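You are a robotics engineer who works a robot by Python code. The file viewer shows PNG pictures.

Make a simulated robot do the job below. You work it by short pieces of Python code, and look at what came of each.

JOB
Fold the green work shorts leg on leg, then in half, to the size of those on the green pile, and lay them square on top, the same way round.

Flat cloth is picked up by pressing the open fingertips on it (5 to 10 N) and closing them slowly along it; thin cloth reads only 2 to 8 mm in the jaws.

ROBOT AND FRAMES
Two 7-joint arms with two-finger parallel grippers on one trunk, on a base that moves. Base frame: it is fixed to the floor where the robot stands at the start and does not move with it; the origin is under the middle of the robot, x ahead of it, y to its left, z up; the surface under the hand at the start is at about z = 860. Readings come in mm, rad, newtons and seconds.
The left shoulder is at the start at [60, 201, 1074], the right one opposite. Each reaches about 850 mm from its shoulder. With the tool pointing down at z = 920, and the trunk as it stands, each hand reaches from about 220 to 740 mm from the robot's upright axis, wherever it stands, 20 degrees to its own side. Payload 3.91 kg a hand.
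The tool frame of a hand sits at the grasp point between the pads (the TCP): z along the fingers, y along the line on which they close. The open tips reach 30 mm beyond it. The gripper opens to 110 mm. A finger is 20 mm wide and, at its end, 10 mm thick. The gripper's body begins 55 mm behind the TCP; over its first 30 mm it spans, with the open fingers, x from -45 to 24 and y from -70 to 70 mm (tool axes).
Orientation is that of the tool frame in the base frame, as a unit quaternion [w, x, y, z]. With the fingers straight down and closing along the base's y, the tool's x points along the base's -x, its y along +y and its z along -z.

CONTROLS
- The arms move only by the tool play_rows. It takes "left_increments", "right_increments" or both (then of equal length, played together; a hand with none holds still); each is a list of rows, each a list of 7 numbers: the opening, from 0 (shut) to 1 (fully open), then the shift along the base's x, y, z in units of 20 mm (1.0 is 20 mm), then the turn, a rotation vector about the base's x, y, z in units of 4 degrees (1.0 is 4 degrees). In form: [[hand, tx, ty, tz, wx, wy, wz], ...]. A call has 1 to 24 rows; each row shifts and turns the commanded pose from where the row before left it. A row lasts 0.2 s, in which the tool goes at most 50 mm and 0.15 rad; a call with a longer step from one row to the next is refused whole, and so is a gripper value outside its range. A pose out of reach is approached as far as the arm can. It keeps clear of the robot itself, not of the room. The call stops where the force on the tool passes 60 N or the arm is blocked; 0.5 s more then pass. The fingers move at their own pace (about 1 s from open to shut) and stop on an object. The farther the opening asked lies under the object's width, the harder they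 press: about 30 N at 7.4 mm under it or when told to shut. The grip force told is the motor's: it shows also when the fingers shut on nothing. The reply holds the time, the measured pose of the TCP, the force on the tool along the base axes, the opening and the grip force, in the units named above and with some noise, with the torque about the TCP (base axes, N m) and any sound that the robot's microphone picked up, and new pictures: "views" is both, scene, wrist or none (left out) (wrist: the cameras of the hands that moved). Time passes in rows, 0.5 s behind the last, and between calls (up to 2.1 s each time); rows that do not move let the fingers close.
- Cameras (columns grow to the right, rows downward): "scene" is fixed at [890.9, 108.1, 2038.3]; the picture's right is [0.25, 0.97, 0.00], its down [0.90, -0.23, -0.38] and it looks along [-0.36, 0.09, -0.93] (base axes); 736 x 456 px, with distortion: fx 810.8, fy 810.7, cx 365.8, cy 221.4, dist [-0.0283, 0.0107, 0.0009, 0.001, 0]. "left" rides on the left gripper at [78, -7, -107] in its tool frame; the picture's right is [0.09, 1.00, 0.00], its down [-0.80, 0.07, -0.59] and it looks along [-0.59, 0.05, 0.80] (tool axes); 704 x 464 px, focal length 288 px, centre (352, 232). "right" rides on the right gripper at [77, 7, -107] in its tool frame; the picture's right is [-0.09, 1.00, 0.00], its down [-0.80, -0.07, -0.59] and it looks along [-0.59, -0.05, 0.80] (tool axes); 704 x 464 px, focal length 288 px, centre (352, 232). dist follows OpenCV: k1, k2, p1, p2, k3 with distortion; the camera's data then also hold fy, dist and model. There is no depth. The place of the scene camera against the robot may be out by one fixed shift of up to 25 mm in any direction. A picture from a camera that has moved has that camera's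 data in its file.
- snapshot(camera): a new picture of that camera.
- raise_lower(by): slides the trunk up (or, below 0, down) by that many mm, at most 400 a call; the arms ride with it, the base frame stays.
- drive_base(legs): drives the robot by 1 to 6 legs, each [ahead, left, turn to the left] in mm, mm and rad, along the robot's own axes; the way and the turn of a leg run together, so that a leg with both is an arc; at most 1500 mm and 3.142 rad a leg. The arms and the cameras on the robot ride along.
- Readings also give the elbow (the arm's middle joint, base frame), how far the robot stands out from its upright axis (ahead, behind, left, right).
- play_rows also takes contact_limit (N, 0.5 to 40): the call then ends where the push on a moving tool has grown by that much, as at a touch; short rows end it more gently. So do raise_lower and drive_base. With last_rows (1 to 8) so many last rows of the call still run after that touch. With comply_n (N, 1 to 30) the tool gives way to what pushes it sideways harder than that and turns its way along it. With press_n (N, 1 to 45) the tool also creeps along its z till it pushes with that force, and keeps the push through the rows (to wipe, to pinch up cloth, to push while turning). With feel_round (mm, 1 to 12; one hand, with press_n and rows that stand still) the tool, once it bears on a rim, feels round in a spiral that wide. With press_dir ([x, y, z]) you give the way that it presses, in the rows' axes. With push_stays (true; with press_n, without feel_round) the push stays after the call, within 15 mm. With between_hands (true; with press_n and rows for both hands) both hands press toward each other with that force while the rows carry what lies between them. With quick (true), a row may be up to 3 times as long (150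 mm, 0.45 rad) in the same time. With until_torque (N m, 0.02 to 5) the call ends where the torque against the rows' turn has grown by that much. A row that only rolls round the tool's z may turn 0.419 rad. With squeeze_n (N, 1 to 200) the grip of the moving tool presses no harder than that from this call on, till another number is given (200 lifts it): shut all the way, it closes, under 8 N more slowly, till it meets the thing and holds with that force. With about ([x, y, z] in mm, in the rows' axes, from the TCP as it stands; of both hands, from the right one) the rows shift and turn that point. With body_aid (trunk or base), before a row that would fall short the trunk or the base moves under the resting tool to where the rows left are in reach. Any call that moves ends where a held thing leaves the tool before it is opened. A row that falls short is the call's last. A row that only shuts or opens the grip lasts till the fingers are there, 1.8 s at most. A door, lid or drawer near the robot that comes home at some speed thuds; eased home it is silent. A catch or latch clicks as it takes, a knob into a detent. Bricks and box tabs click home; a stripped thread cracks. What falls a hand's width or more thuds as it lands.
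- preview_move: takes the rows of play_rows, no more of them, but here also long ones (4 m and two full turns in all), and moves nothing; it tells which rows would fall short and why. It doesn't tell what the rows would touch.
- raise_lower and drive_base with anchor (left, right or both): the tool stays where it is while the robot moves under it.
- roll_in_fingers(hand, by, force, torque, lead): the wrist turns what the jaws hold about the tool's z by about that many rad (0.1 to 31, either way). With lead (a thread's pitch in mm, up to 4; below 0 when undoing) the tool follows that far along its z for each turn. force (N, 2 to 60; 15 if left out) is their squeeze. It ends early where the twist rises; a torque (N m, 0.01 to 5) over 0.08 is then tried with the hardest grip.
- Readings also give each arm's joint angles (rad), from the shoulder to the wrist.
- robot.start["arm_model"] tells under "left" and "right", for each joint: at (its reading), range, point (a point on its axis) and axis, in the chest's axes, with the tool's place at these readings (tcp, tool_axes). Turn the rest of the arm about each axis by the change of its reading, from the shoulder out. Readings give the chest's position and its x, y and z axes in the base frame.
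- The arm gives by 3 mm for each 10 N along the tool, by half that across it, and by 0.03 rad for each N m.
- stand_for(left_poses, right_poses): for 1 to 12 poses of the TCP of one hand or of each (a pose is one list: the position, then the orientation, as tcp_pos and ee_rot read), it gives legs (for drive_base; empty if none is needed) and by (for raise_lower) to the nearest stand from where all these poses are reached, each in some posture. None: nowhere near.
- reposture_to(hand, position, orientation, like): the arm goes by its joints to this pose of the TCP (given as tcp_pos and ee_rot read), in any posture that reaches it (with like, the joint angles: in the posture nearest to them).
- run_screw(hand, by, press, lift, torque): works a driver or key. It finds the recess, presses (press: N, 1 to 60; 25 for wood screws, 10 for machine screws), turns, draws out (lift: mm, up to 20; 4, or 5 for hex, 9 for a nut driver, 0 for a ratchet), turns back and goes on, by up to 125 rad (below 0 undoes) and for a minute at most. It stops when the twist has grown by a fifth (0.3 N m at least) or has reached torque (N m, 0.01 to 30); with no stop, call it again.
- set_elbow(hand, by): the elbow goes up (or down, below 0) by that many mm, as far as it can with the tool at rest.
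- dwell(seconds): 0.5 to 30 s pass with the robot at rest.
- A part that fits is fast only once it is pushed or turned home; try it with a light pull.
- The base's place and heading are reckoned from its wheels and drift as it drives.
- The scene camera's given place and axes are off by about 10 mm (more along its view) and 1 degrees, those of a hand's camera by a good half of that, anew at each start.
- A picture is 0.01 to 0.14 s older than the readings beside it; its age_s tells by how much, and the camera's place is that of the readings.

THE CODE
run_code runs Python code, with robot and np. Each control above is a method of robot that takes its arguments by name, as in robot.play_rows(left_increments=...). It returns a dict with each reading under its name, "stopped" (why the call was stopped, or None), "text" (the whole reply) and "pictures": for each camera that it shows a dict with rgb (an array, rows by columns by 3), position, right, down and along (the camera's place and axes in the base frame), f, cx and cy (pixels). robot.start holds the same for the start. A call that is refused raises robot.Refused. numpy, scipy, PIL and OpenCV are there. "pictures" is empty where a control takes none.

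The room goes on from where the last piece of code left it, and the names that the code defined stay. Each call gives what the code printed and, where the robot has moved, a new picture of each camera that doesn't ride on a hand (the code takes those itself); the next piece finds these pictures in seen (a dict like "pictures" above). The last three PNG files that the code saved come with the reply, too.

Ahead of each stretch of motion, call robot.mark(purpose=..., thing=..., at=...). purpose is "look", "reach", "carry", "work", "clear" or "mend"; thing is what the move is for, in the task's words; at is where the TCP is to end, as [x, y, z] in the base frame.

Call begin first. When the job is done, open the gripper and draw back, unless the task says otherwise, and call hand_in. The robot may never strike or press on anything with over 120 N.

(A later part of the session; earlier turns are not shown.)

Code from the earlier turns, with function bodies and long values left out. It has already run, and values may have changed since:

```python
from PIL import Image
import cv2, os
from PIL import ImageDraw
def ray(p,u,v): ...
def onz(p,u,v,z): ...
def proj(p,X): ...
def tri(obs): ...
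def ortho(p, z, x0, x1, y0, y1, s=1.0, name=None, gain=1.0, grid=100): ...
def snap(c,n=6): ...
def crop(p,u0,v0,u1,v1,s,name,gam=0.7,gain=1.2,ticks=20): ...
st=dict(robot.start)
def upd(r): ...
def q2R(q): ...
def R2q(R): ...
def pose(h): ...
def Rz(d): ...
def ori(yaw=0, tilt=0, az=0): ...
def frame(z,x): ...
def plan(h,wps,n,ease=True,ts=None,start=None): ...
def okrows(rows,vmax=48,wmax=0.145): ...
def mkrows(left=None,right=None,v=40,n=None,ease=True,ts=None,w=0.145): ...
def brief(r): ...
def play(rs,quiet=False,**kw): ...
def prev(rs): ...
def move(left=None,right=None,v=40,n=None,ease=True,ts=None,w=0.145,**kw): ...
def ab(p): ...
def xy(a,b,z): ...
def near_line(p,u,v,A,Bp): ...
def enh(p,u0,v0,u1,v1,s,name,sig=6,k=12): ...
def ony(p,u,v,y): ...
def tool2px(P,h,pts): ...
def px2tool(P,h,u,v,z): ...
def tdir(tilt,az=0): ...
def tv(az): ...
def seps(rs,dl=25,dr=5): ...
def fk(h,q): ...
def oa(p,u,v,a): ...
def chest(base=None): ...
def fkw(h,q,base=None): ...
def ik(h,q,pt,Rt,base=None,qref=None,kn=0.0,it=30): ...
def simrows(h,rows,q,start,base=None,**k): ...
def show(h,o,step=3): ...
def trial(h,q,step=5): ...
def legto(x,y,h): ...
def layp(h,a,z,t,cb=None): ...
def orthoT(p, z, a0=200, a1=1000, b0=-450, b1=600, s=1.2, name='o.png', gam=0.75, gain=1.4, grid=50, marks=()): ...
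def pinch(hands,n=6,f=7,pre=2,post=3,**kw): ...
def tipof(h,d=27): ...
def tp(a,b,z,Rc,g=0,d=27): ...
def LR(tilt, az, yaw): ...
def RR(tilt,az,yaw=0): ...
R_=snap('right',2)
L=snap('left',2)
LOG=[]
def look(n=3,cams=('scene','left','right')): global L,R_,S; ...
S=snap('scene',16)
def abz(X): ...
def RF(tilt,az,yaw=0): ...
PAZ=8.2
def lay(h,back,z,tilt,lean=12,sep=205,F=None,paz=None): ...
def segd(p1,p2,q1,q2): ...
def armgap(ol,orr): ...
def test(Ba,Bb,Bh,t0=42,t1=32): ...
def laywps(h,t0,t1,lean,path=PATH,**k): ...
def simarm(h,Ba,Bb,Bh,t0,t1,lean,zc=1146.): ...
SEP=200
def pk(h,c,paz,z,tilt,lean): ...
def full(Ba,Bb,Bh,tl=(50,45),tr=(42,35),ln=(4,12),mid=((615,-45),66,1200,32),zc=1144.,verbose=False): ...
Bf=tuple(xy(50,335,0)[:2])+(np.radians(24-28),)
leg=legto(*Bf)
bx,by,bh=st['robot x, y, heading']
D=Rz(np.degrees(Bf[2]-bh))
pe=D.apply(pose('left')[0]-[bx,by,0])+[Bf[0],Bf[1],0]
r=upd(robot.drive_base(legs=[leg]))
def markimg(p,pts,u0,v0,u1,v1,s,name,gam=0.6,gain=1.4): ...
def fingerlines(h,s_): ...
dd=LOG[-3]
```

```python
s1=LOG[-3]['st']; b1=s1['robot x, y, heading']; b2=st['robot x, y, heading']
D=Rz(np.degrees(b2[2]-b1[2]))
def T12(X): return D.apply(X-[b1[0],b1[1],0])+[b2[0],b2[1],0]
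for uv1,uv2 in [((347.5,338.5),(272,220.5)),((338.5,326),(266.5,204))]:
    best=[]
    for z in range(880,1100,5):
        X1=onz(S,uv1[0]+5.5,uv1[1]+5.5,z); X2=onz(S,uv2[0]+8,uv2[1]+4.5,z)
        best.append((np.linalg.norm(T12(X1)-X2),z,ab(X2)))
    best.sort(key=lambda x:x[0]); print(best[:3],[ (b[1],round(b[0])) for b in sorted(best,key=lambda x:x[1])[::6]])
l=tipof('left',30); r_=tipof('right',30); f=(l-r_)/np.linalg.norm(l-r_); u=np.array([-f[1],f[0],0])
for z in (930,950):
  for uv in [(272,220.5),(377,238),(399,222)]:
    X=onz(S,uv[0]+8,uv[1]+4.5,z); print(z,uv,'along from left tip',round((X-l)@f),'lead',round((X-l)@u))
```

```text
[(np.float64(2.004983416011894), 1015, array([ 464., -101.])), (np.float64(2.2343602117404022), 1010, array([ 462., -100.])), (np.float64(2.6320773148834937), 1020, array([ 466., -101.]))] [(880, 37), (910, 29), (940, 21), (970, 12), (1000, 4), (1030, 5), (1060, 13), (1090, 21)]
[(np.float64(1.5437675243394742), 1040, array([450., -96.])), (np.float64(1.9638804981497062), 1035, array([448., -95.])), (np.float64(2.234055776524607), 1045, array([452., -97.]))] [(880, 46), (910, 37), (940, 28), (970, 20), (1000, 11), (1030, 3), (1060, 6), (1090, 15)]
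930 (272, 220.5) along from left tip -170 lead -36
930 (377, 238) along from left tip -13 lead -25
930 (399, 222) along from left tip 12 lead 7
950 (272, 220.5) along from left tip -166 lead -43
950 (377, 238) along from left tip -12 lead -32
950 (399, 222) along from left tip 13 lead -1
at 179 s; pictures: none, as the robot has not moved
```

```python
PF=np.array([749.,391.])+3*np.array([np.cos(np.radians(8.2)),np.sin(np.radians(8.2))])
def LW(back,z,tl,tr,**k): return {'left':lay('left',back,z,tl,5,SEP,**k),'right':lay('right',back,z,tr,11,SEP,**k)}
Wm={'left':pk('left',(565,40),23,1178,39,8),'right':pk('right',(565,40),23,1178,37,10)}
Wp=LW(255,1135,47,43)
rs=mkrows([Wm['left'],Wp['left']],[Wm['right'],Wp['right']],v=30,ts=[0.5,1.0],w=0.08)
print(seps(rs,30,30)); pr=prev(rs)
o={h:simrows(h,rs[h],st[h+'_joint angles'],pose(h)) for h in rs}
for h in o: show(h,o[h],5)
print(armgap(o['left'],o['right']))
Ws=[LW(212,1075,47,43),LW(130,1035,48,43),LW(60,982,50,44),LW(12,917,52,45)]
o2={h:simrows(h,plan(h,[w[h] for w in Ws],12,start=Wp[h][:2]),o[h][-1][0],Wp[h][:2]) for h in rs}
for h in o2: show(h,o2[h],5)
print(armgap(o2['left'],o2['right']))
```

```text
[201. 201. 201. 200. 200. 200. 200. 200. 200. 200. 200. 200.]
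12 rows: every row is in reach
left 0 [-0.04  0.62  0.66  1.32 -0.62  0.99  0.24] err 0.0 elbow [414. 461.] 1404.0 wrist [518. 167.] 1398.0
left 5 [ 0.24  0.76  0.8   1.16 -0.54  0.95 -0.3 ] err 0.0 elbow [464. 491.] 1354.0 wrist [630. 227.] 1359.0
left 10 [ 0.41  1.    0.95  0.84 -0.47  1.11 -0.84] err 0.0 elbow [509. 505.] 1277.0 wrist [742. 299.] 1302.0
left 11 [ 0.42  1.03  0.97  0.79 -0.46  1.14 -0.9 ] err 0.0 elbow [513. 504.] 1268.0 wrist [754. 307.] 1295.0
right 0 [-0.78  0.12 -0.47  1.81 -0.64  0.88  0.95] err 0.0 elbow [-10.  33.] 1468.0 wrist [293.   2.] 1399.0
right 5 [-0.96  0.46 -0.47  1.69 -0.8   0.92  1.52] err 0.0 elbow [89. 94.] 1470.0 wrist [381. 113.] 1363.0
right 10 [-1.05  0.91 -0.46  1.31 -0.72  1.13  1.83] err 0.0 elbow [193. 190.] 1418.0 wrist [482. 241.] 1310.0
right 11 [-1.06  0.96 -0.45  1.25 -0.71  1.17  1.86] err 0.0 elbow [204. 201.] 1408.0 wrist [493. 255.] 1304.0
[256. 255. 255. 254. 253. 252. 251. 249. 243. 230. 217. 207.]
left 0 [ 0.46  1.03  0.97  0.85 -0.46  1.1  -0.92] err 0.0 elbow [514. 515.] 1264.0 wrist [752. 315.] 1279.0
left 5 [ 0.86  1.01  1.04  1.19 -0.42  0.97 -1.12] err 0.0 elbow [491. 624.] 1238.0 wrist [735. 436.] 1190.0
left 10 [ 1.16  1.17  1.08  1.25 -0.41  0.96 -1.42] err 0.0 elbow [458. 696.] 1170.0 wrist [718. 551.] 1077.0
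left 11 [ 1.18  1.2   1.08  1.24 -0.42  0.97 -1.45] err 0.0 elbow [456. 700.] 1160.0 wrist [717. 561.] 1061.0
right 0 [-1.06  0.98 -0.45  1.27 -0.71  1.15  1.89] err 0.0 elbow [207. 207.] 1404.0 wrist [492. 263.] 1288.0
right 5 [-1.2   1.22 -0.39  1.21 -0.64  1.19  2.12] err 0.0 elbow [222. 280.] 1354.0 wrist [475. 381.] 1203.0
right 10 [-1.29  1.56 -0.32  0.91 -0.58  1.3   2.27] err 0.0 elbow [235. 349.] 1257.0 wrist [459. 493.] 1095.0
right 11 [-1.3   1.61 -0.32  0.87 -0.57  1.31  2.28] err 0.0 elbow [236. 354.] 1243.0 wrist [457. 502.] 1080.0
[208. 209. 210. 209. 207. 202. 193. 177. 163. 151. 142. 136.]
at 179 s; pictures: scene
```

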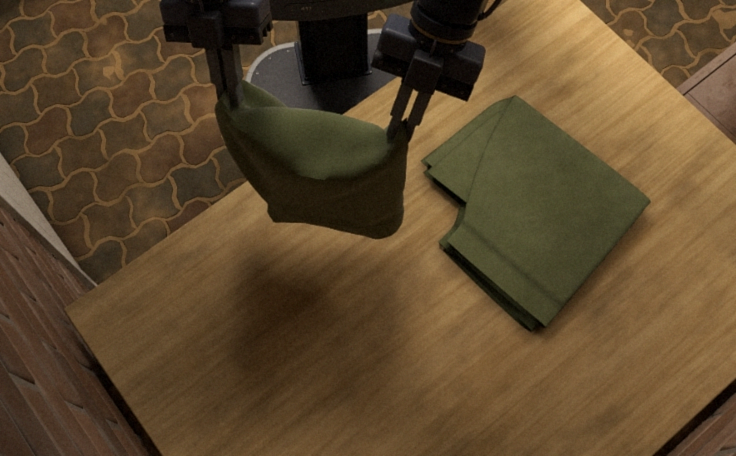

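```python
robot.mark(purpose='carry',thing='green work shorts',at=[float(x) for x in Wp['left'][0].round()])
r=play(rs)
d=look(4); d=look(3)
Image.fromarray(S['rgb']).resize((1472,912),Image.BICUBIC).save('s.png')
Image.fromarray(np.hstack([L['rgb'],R_['rgb']])).save('w.png')
markimg(S,fingerlines('left',st)+fingerlines('right',st),360,80,700,380,4,'c.png')
for h in('left','right'): print(h,abz(tipof(h,30)),proj(S,tipof(h,30)))
```

```text
t=182.8 stopped=None
 left: p=[627.8, 450.2, 1155.2] F=[-0.5, -0.3, -1.0] w=6.1 g=9.8 elbow=[261.0, 670.0, 1274.0] q=[0.414, 1.005, 0.937, 0.817, -0.438, 1.122, -0.902]
 right: p=[452.7, 338.7, 1157.0] F=[0.6, 0.1, -1.5] w=3.5 g=30.4 elbow=[102.0, 265.0, 1411.0] q=[-1.059, 0.946, -0.454, 1.271, -0.719, 1.164, 1.862]
left [ 757.  134. 1135.] [575.94734795 253.22709894]
right [ 560.  106. 1136.] [449.77757414 149.37209567]
at 185 s; pictures: scene, s.png, w.png, c.png
```

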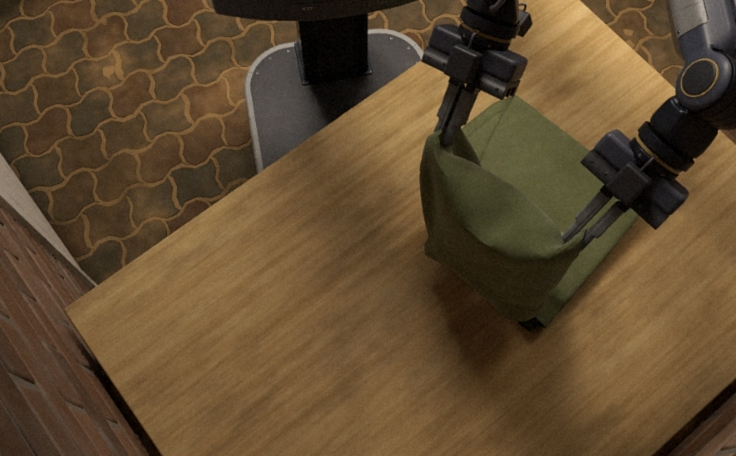

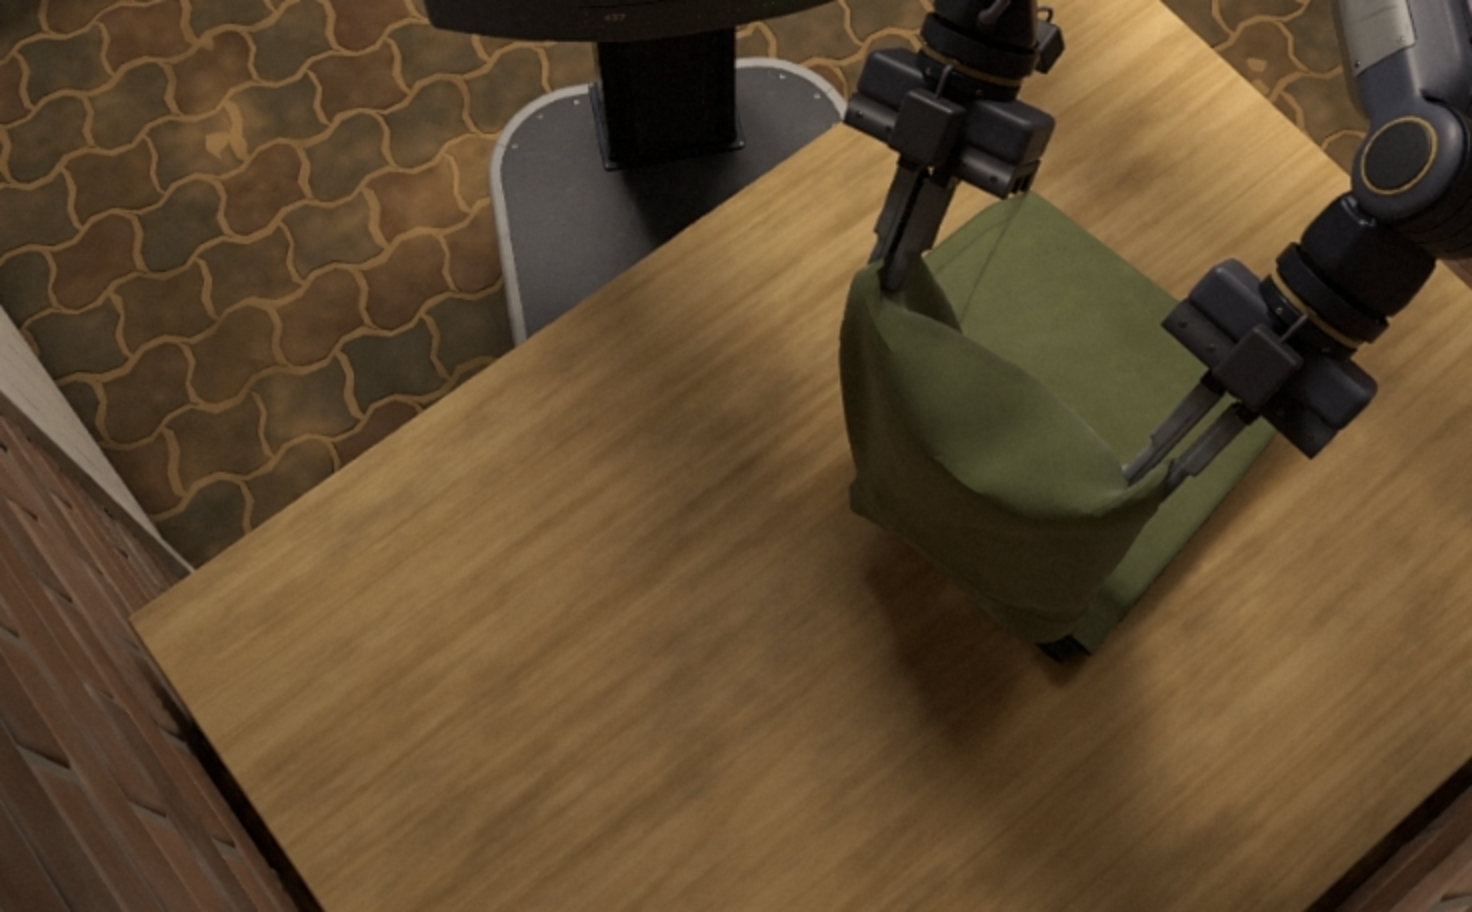

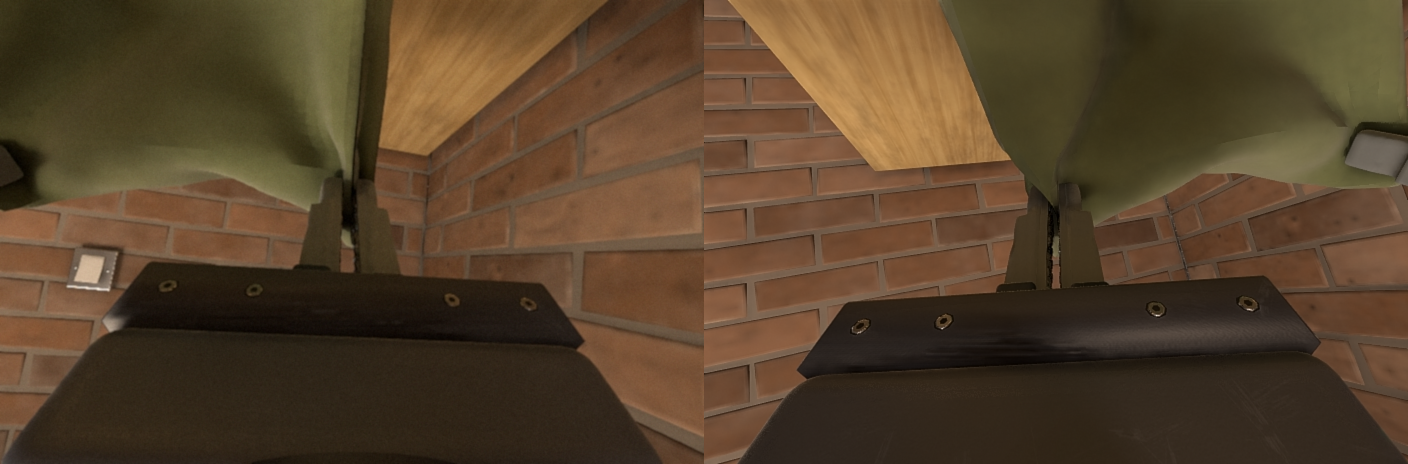

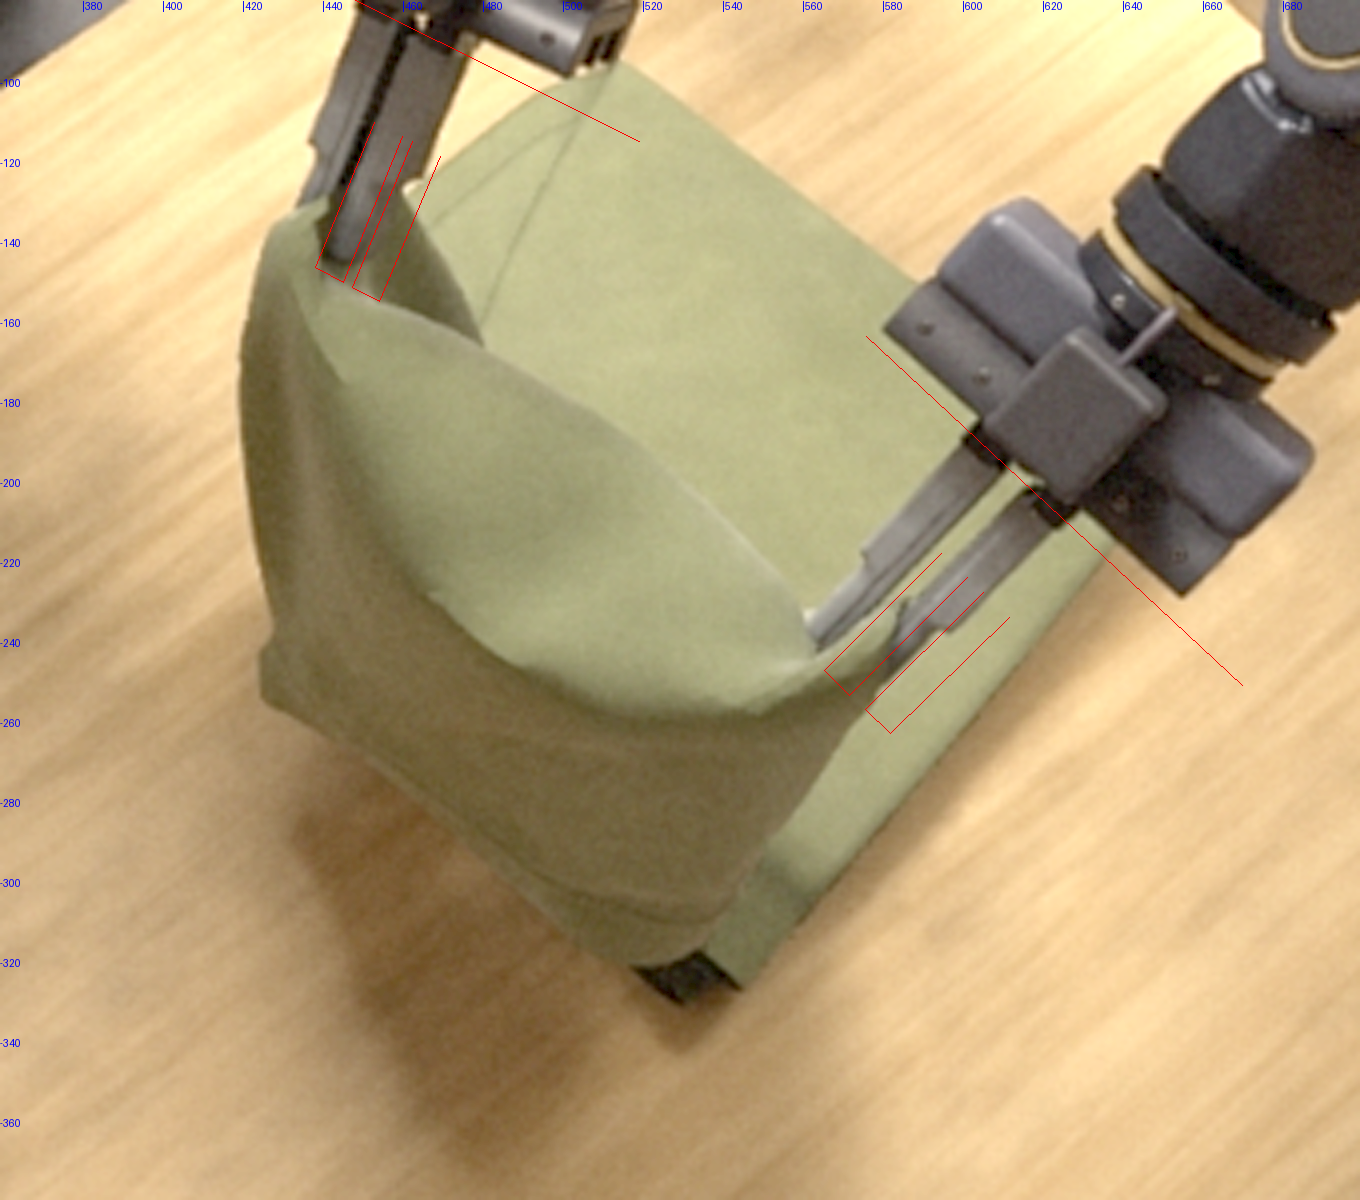

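```python
Ws=[LW(212,1080,47,43),LW(125,1035,48,43)]
rs=mkrows([w['left'] for w in Ws],[w['right'] for w in Ws],v=18,w=0.08)
print(seps(rs,30,30))
robot.mark(purpose='carry',thing='green work shorts',at=[float(x) for x in LW(12,917,52,45)['left'][0].round()])
r=play(rs)
d=look(3)
Image.fromarray(np.hstack([enh(L['rgb']) if False else L['rgb'],R_['rgb']])).save('w.png')
markimg(S,[],380,60,736,380,4,'c.png')
for h in('left','right'): print(h,abz(tipof(h,30)),proj(S,tipof(h,30)))
```

```text
[199. 199. 200. 200. 200. 200. 200. 200. 200. 200. 200. 200.]
t=187.6 stopped=None
 left: p=[557.9, 561.3, 1055.9] F=[-0.3, -0.9, -0.7] w=6.1 g=9.4 elbow=[190.0, 771.0, 1243.0] q=[0.867, 0.991, 1.04, 1.21, -0.398, 0.96, -1.119]
 right: p=[382.6, 449.0, 1056.3] F=[0.6, 0.2, -0.8] w=3.5 g=30.0 elbow=[84.0, 347.0, 1357.0] q=[-1.215, 1.208, -0.394, 1.222, -0.642, 1.185, 2.122]
left [ 739.  263. 1036.] [618.07446057 211.57484221]
right [ 541.  235. 1035.] [503.75018258 121.71770514]
at 189 s; pictures: scene, w.png, c.png
```

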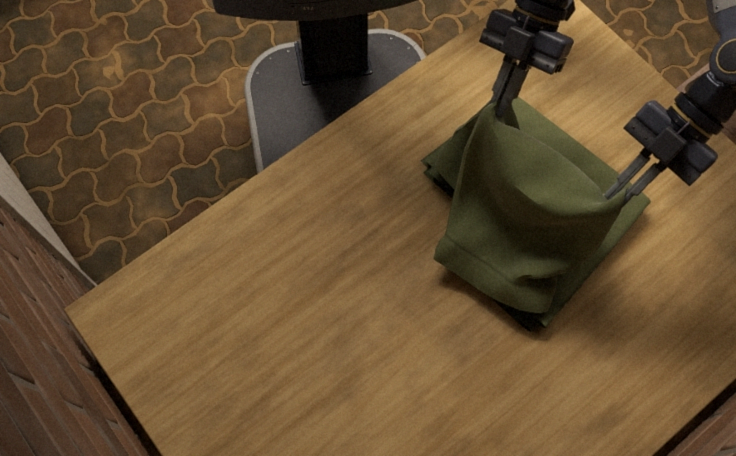

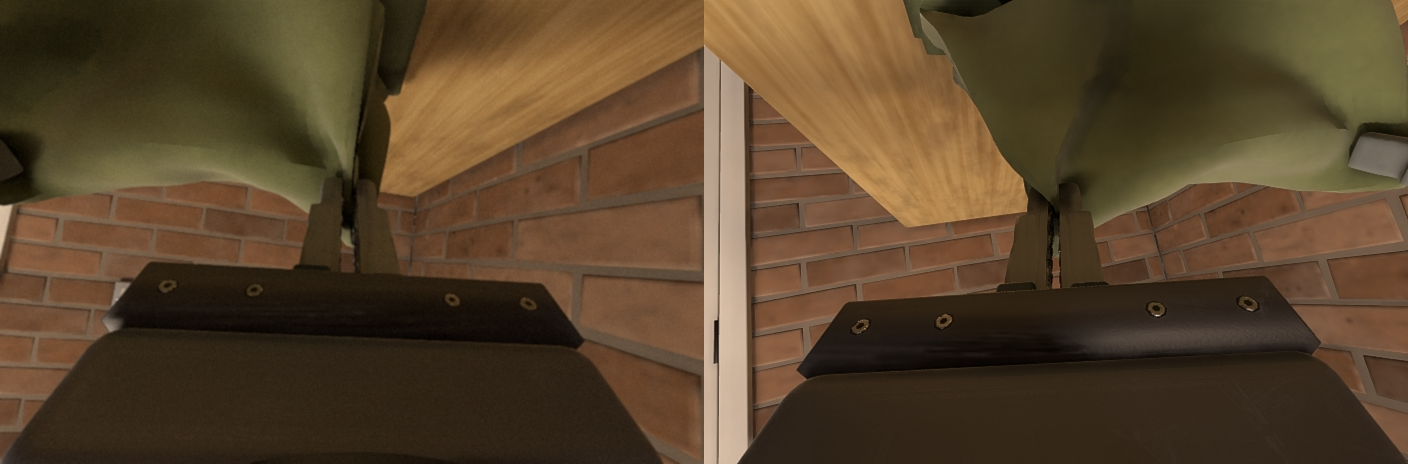

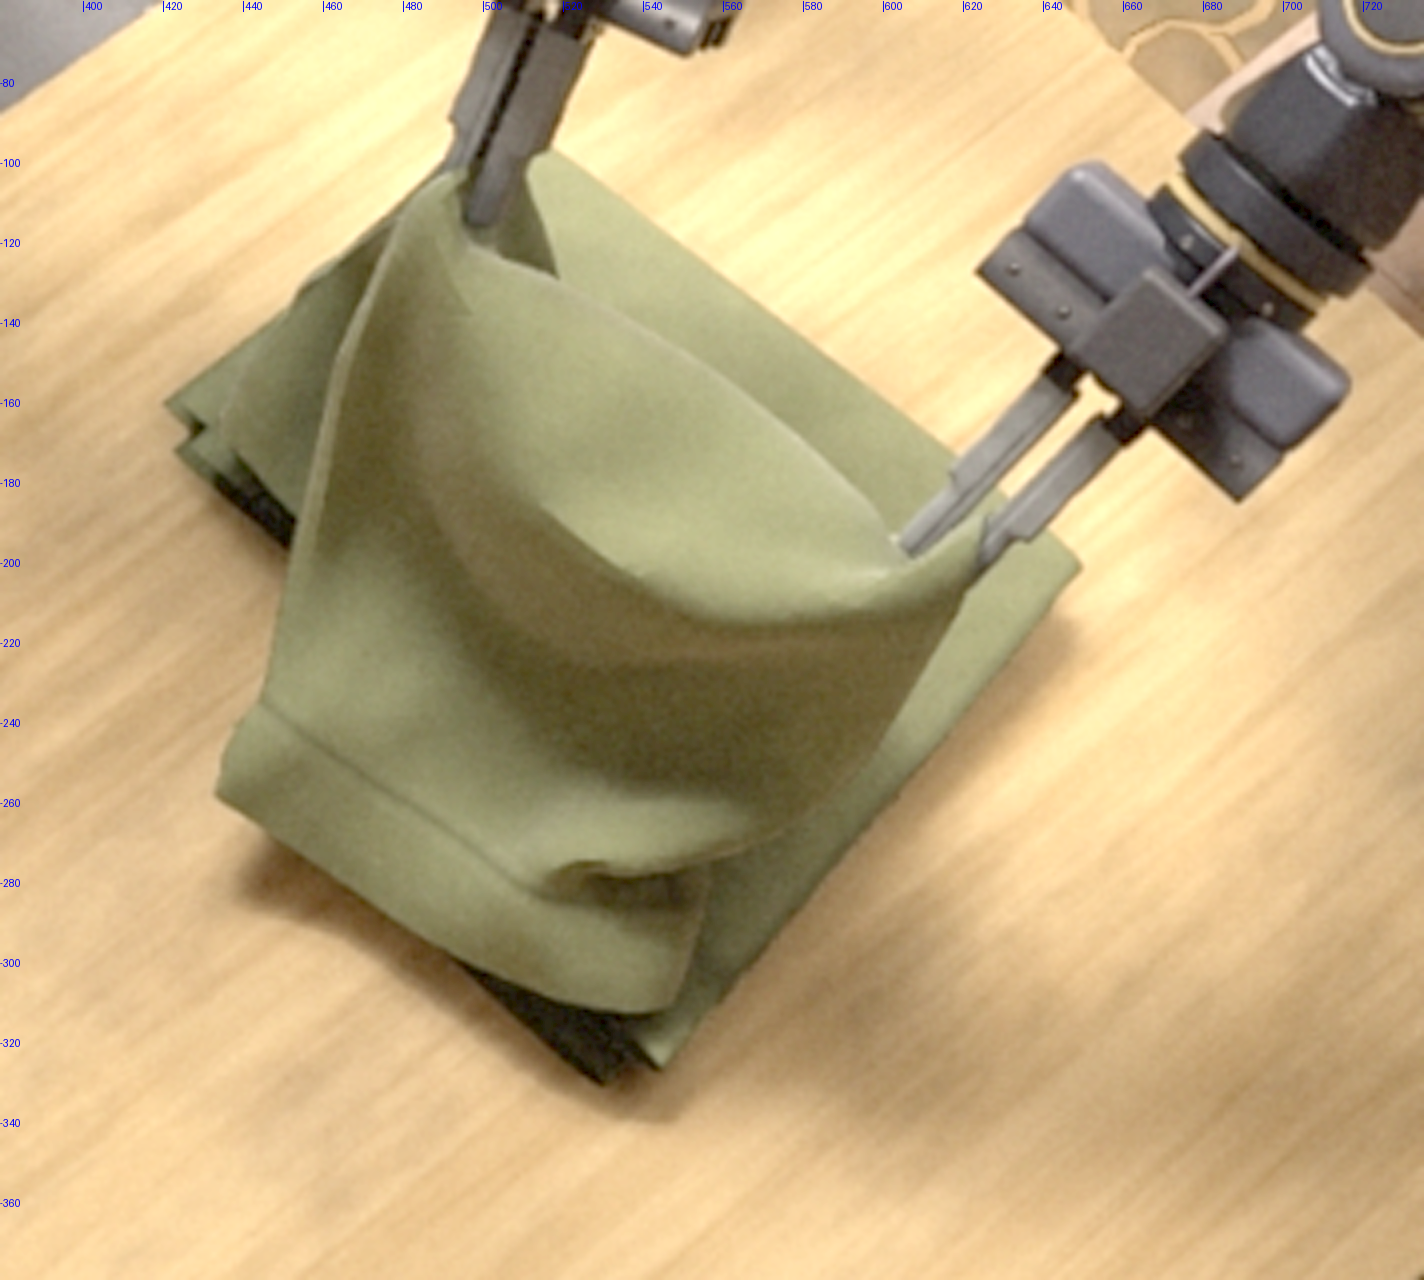

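```python
d=look(8)
markimg(S,[],405,85,525,215,9,'c.png',gam=0.7,gain=2.0)
markimg(R_,[],150,0,560,200,3,'c2.png',gam=0.7,gain=1.7)
markimg(L,[],0,0,460,200,3,'c3.png',gam=0.7,gain=2.0)
```

```text
at 195 s; pictures: c.png, c2.png, c3.png
```

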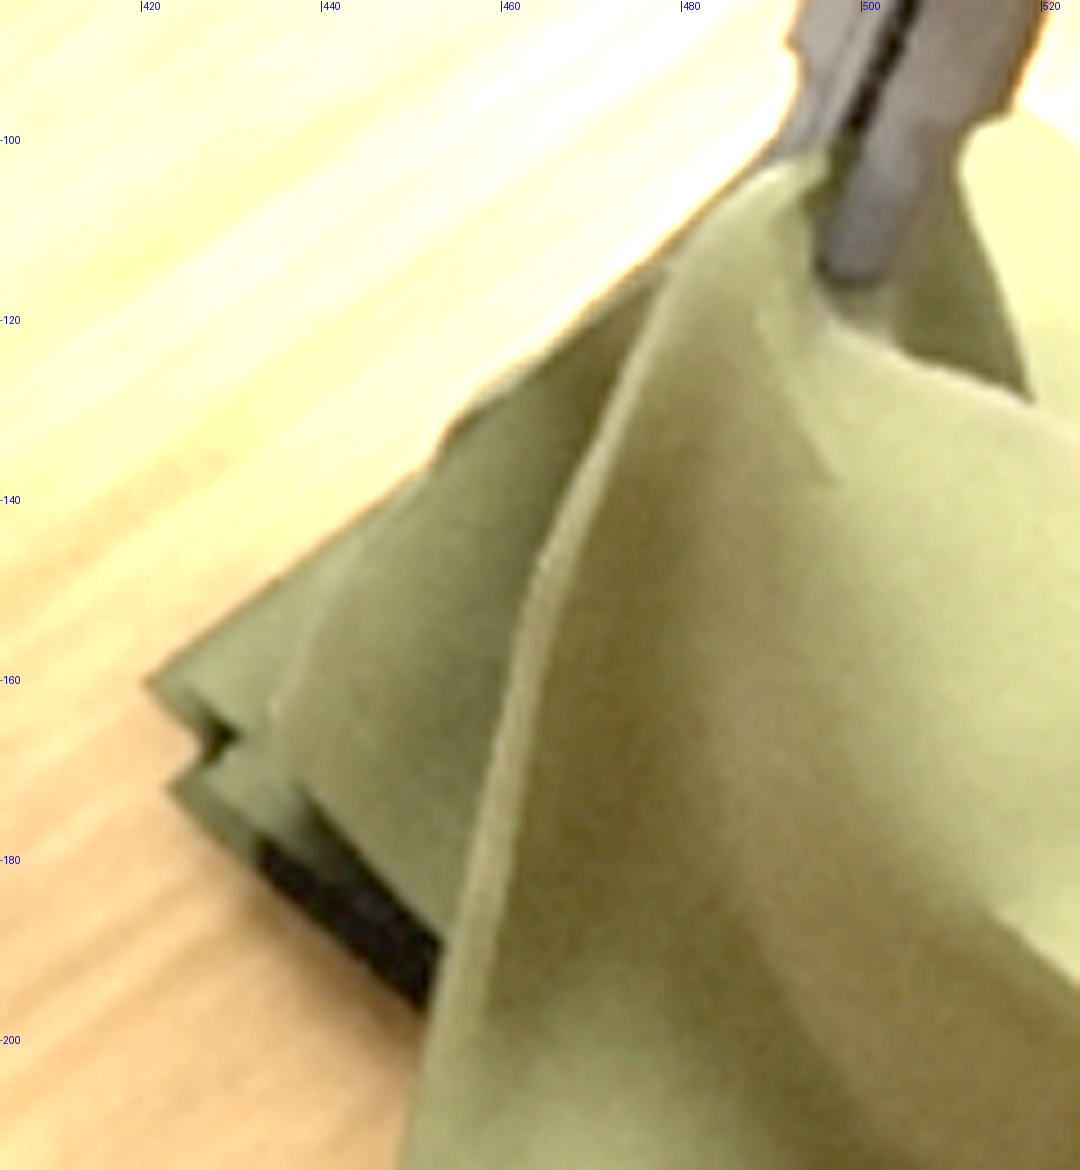

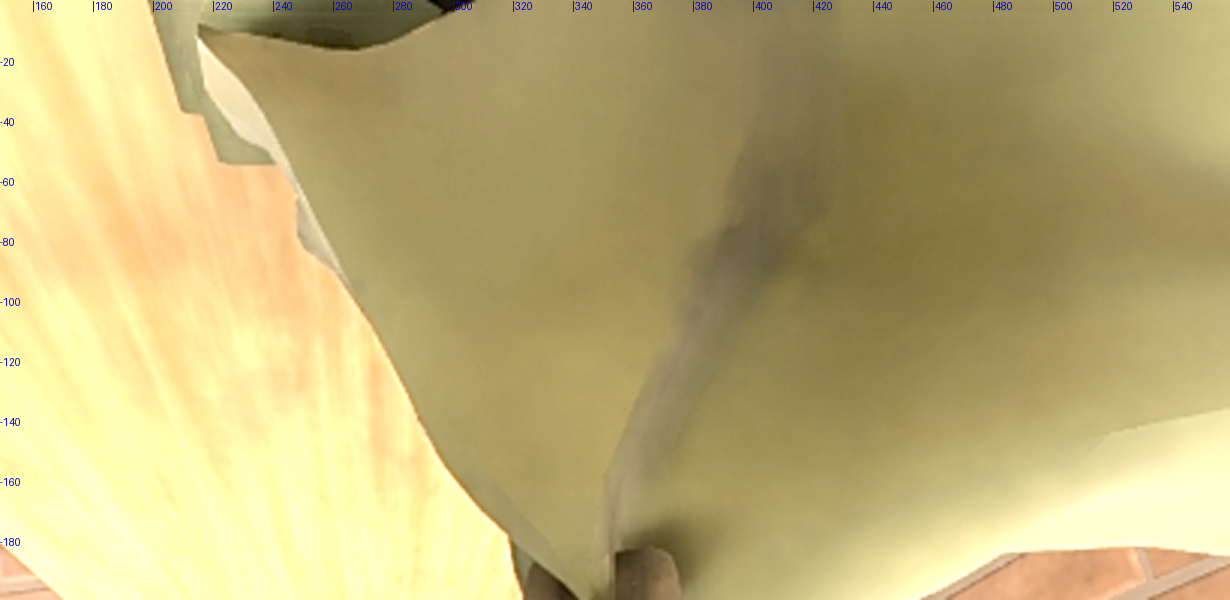

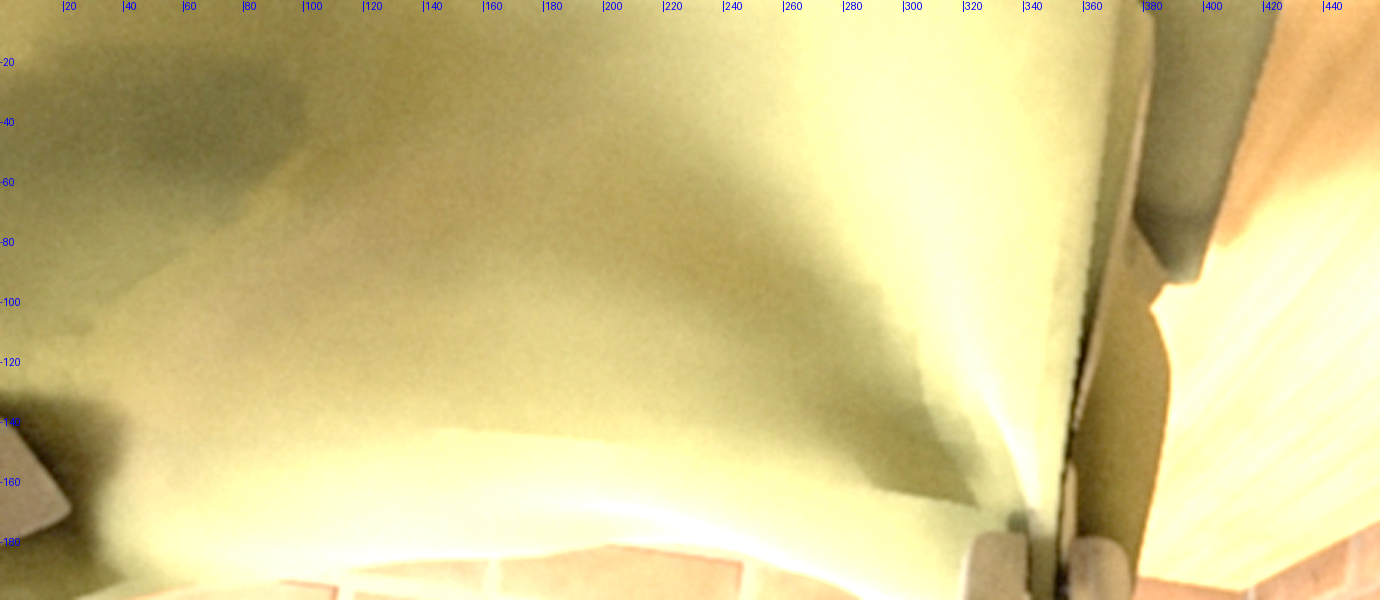

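```python
Ws=[LW(62,985,50,44),LW(20,925,52,46)]
rs=mkrows([w['left'] for w in Ws],[w['right'] for w in Ws],v=18,w=0.08)
print(seps(rs,30,30)); pr=prev(rs)
r=play(rs)
d=look(5)
Image.fromarray(np.hstack([L['rgb'],R_['rgb']])).save('w.png')
markimg(S,[],380,30,736,360,4,'c.png')
PILE=[(467,356),(739,395),(784,128),(591,103),(565,170),(463,160),(458,318),(467,356)]
orthoT(S,903,400,850,30,520,2.4,'o.png',marks=[PILE])
for h in('left','right'): print(h,abz(tipof(h,30)),proj(S,tipof(h,30)))
```

```text
[200. 200. 200. 200. 200. 200. 200. 200. 200. 200. 200.]
11 rows: every row is in reach
t=199.0 stopped=None
 left: p=[502.5, 651.0, 943.4] F=[-0.2, -0.8, 0.9] w=4.5 g=29.7 elbow=[135.0, 823.0, 1168.0] q=[1.161, 1.171, 1.079, 1.26, -0.421, 0.949, -1.422]
 right: p=[326.6, 537.3, 946.0] F=[0.5, -0.6, -0.3] w=3.5 g=30.0 elbow=[68.0, 417.0, 1255.0] q=[-1.306, 1.569, -0.34, 0.932, -0.571, 1.29, 2.278]
left [725. 367. 925.] [638.84957127 194.16637933]
right [526. 338. 925.] [534.81751297 113.52520793]
at 199 s; pictures: scene, w.png, c.png, o.png
```

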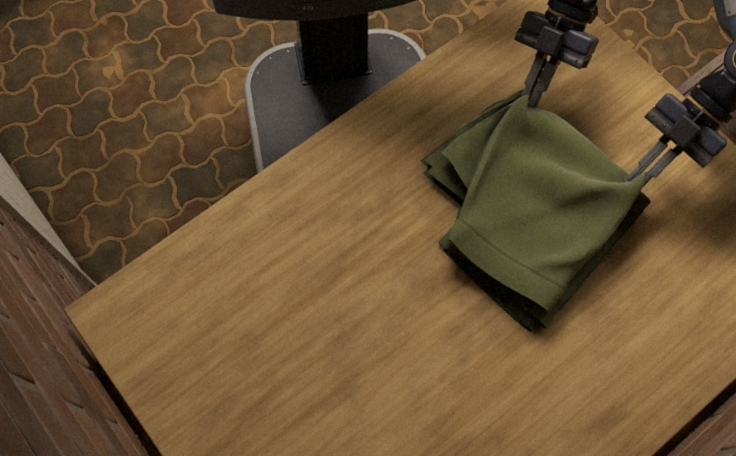

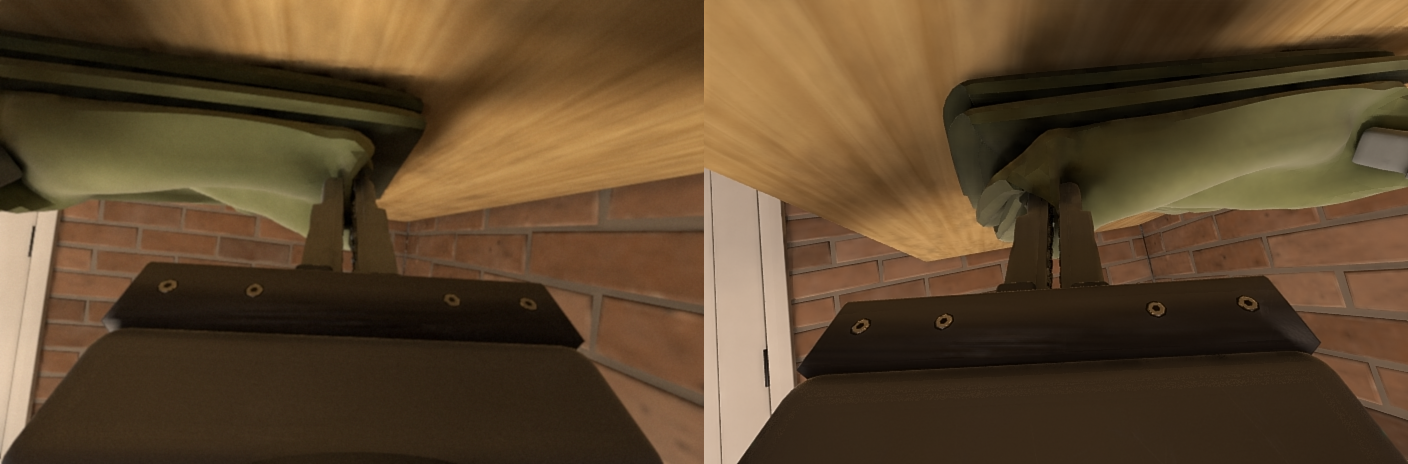

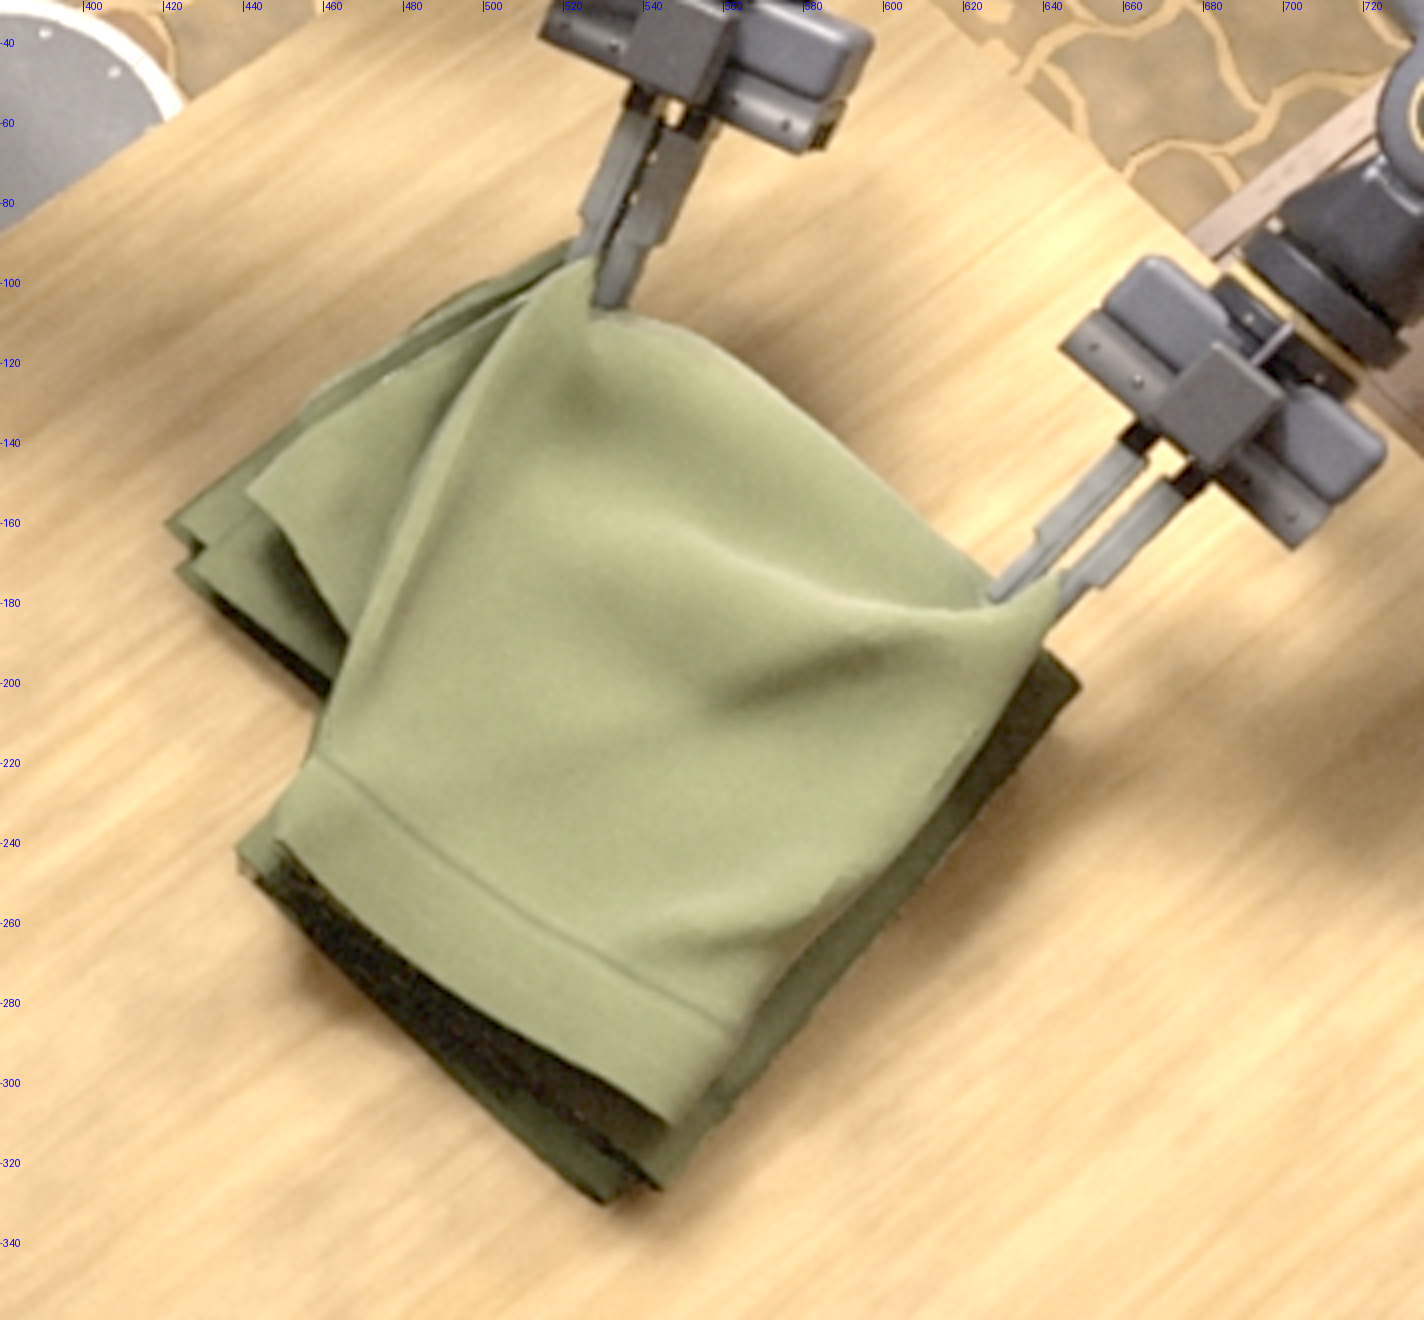

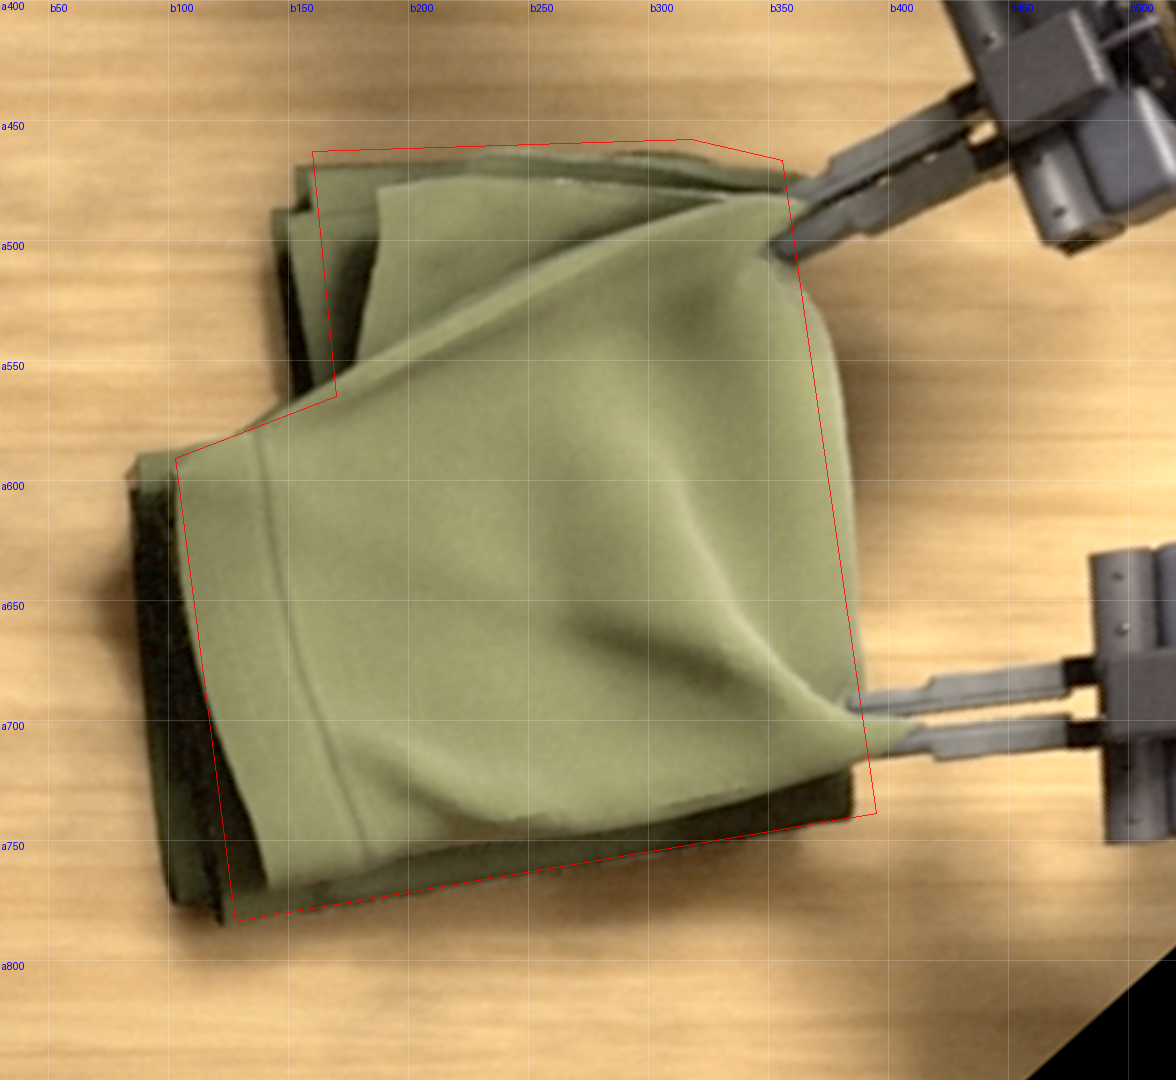

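```python
def LW2(back,z,tl,tr,ll,lr,g=0,out=0):
    f=np.array([np.cos(np.radians(PAZ)),np.sin(np.radians(PAZ))])
    a=lay('left',back,z,tl,ll,SEP,F=PF+out*f); b=lay('right',back,z,tr,lr,SEP,F=PF-out*f)
    return {'left':(a[0],a[1],g),'right':(b[0],b[1],g)}
W=LW2(20,917,50,45,20,24,0,1)
rs=mkrows([W['left']],[W['right']],v=15,w=0.07)
print(seps(rs,30,30)); pr=prev(rs)
if 'every row is in reach' in pr['text']:
    robot.mark(purpose='carry',thing='green work shorts',at=[float(x) for x in W['left'][0].round()])
    r=play(rs)
    W=LW2(20,917,50,45,20,24,0.24,9)
    robot.mark(purpose='clear',thing='green work shorts',at=[float(x) for x in W['left'][0].round()])
    rs=mkrows([W['left']],[W['right']],n=4); r=play(rs)
    d=look(4)
    Image.fromarray(np.hstack([L['rgb'],R_['rgb']])).save('w.png')
    markimg(S,[],380,30,736,360,4,'c.png')
    orthoT(S,903,400,850,30,520,2.4,'o.png',marks=[PILE])
```

```text
[201. 201. 202. 202. 202.]
5 rows: every row is in reach
t=200.5 stopped=None
 left: p=[509.9, 655.0, 934.9] F=[-0.6, 0.0, 1.5] w=4.5 g=29.7 elbow=[188.0, 792.0, 1143.0] q=[0.981, 1.278, 1.033, 0.885, -0.398, 1.375, -1.484]
 right: p=[321.8, 533.1, 936.4] F=[-0.3, -0.6, 0.3] w=3.5 g=30.4 elbow=[32.0, 419.0, 1278.0] q=[-1.415, 1.504, -0.408, 1.208, -0.674, 0.97, 2.445]
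t=201.6 stopped=None
 left: p=[517.4, 658.1, 934.2] F=[-0.1, -0.1, 0.1] w=26.4 g=0.0 elbow=[196.0, 786.0, 1139.0] q=[0.953, 1.293, 1.028, 0.82, -0.396, 1.41, -1.491]
 right: p=[314.5, 529.2, 936.5] F=[0.1, 0.0, 0.0] w=26.4 g=0.0 elbow=[24.0, 420.0, 1281.0] q=[-1.44, 1.496, -0.415, 1.246, -0.677, 0.958, 2.473]
at 202 s; pictures: scene, w.png, c.png, o.png
```

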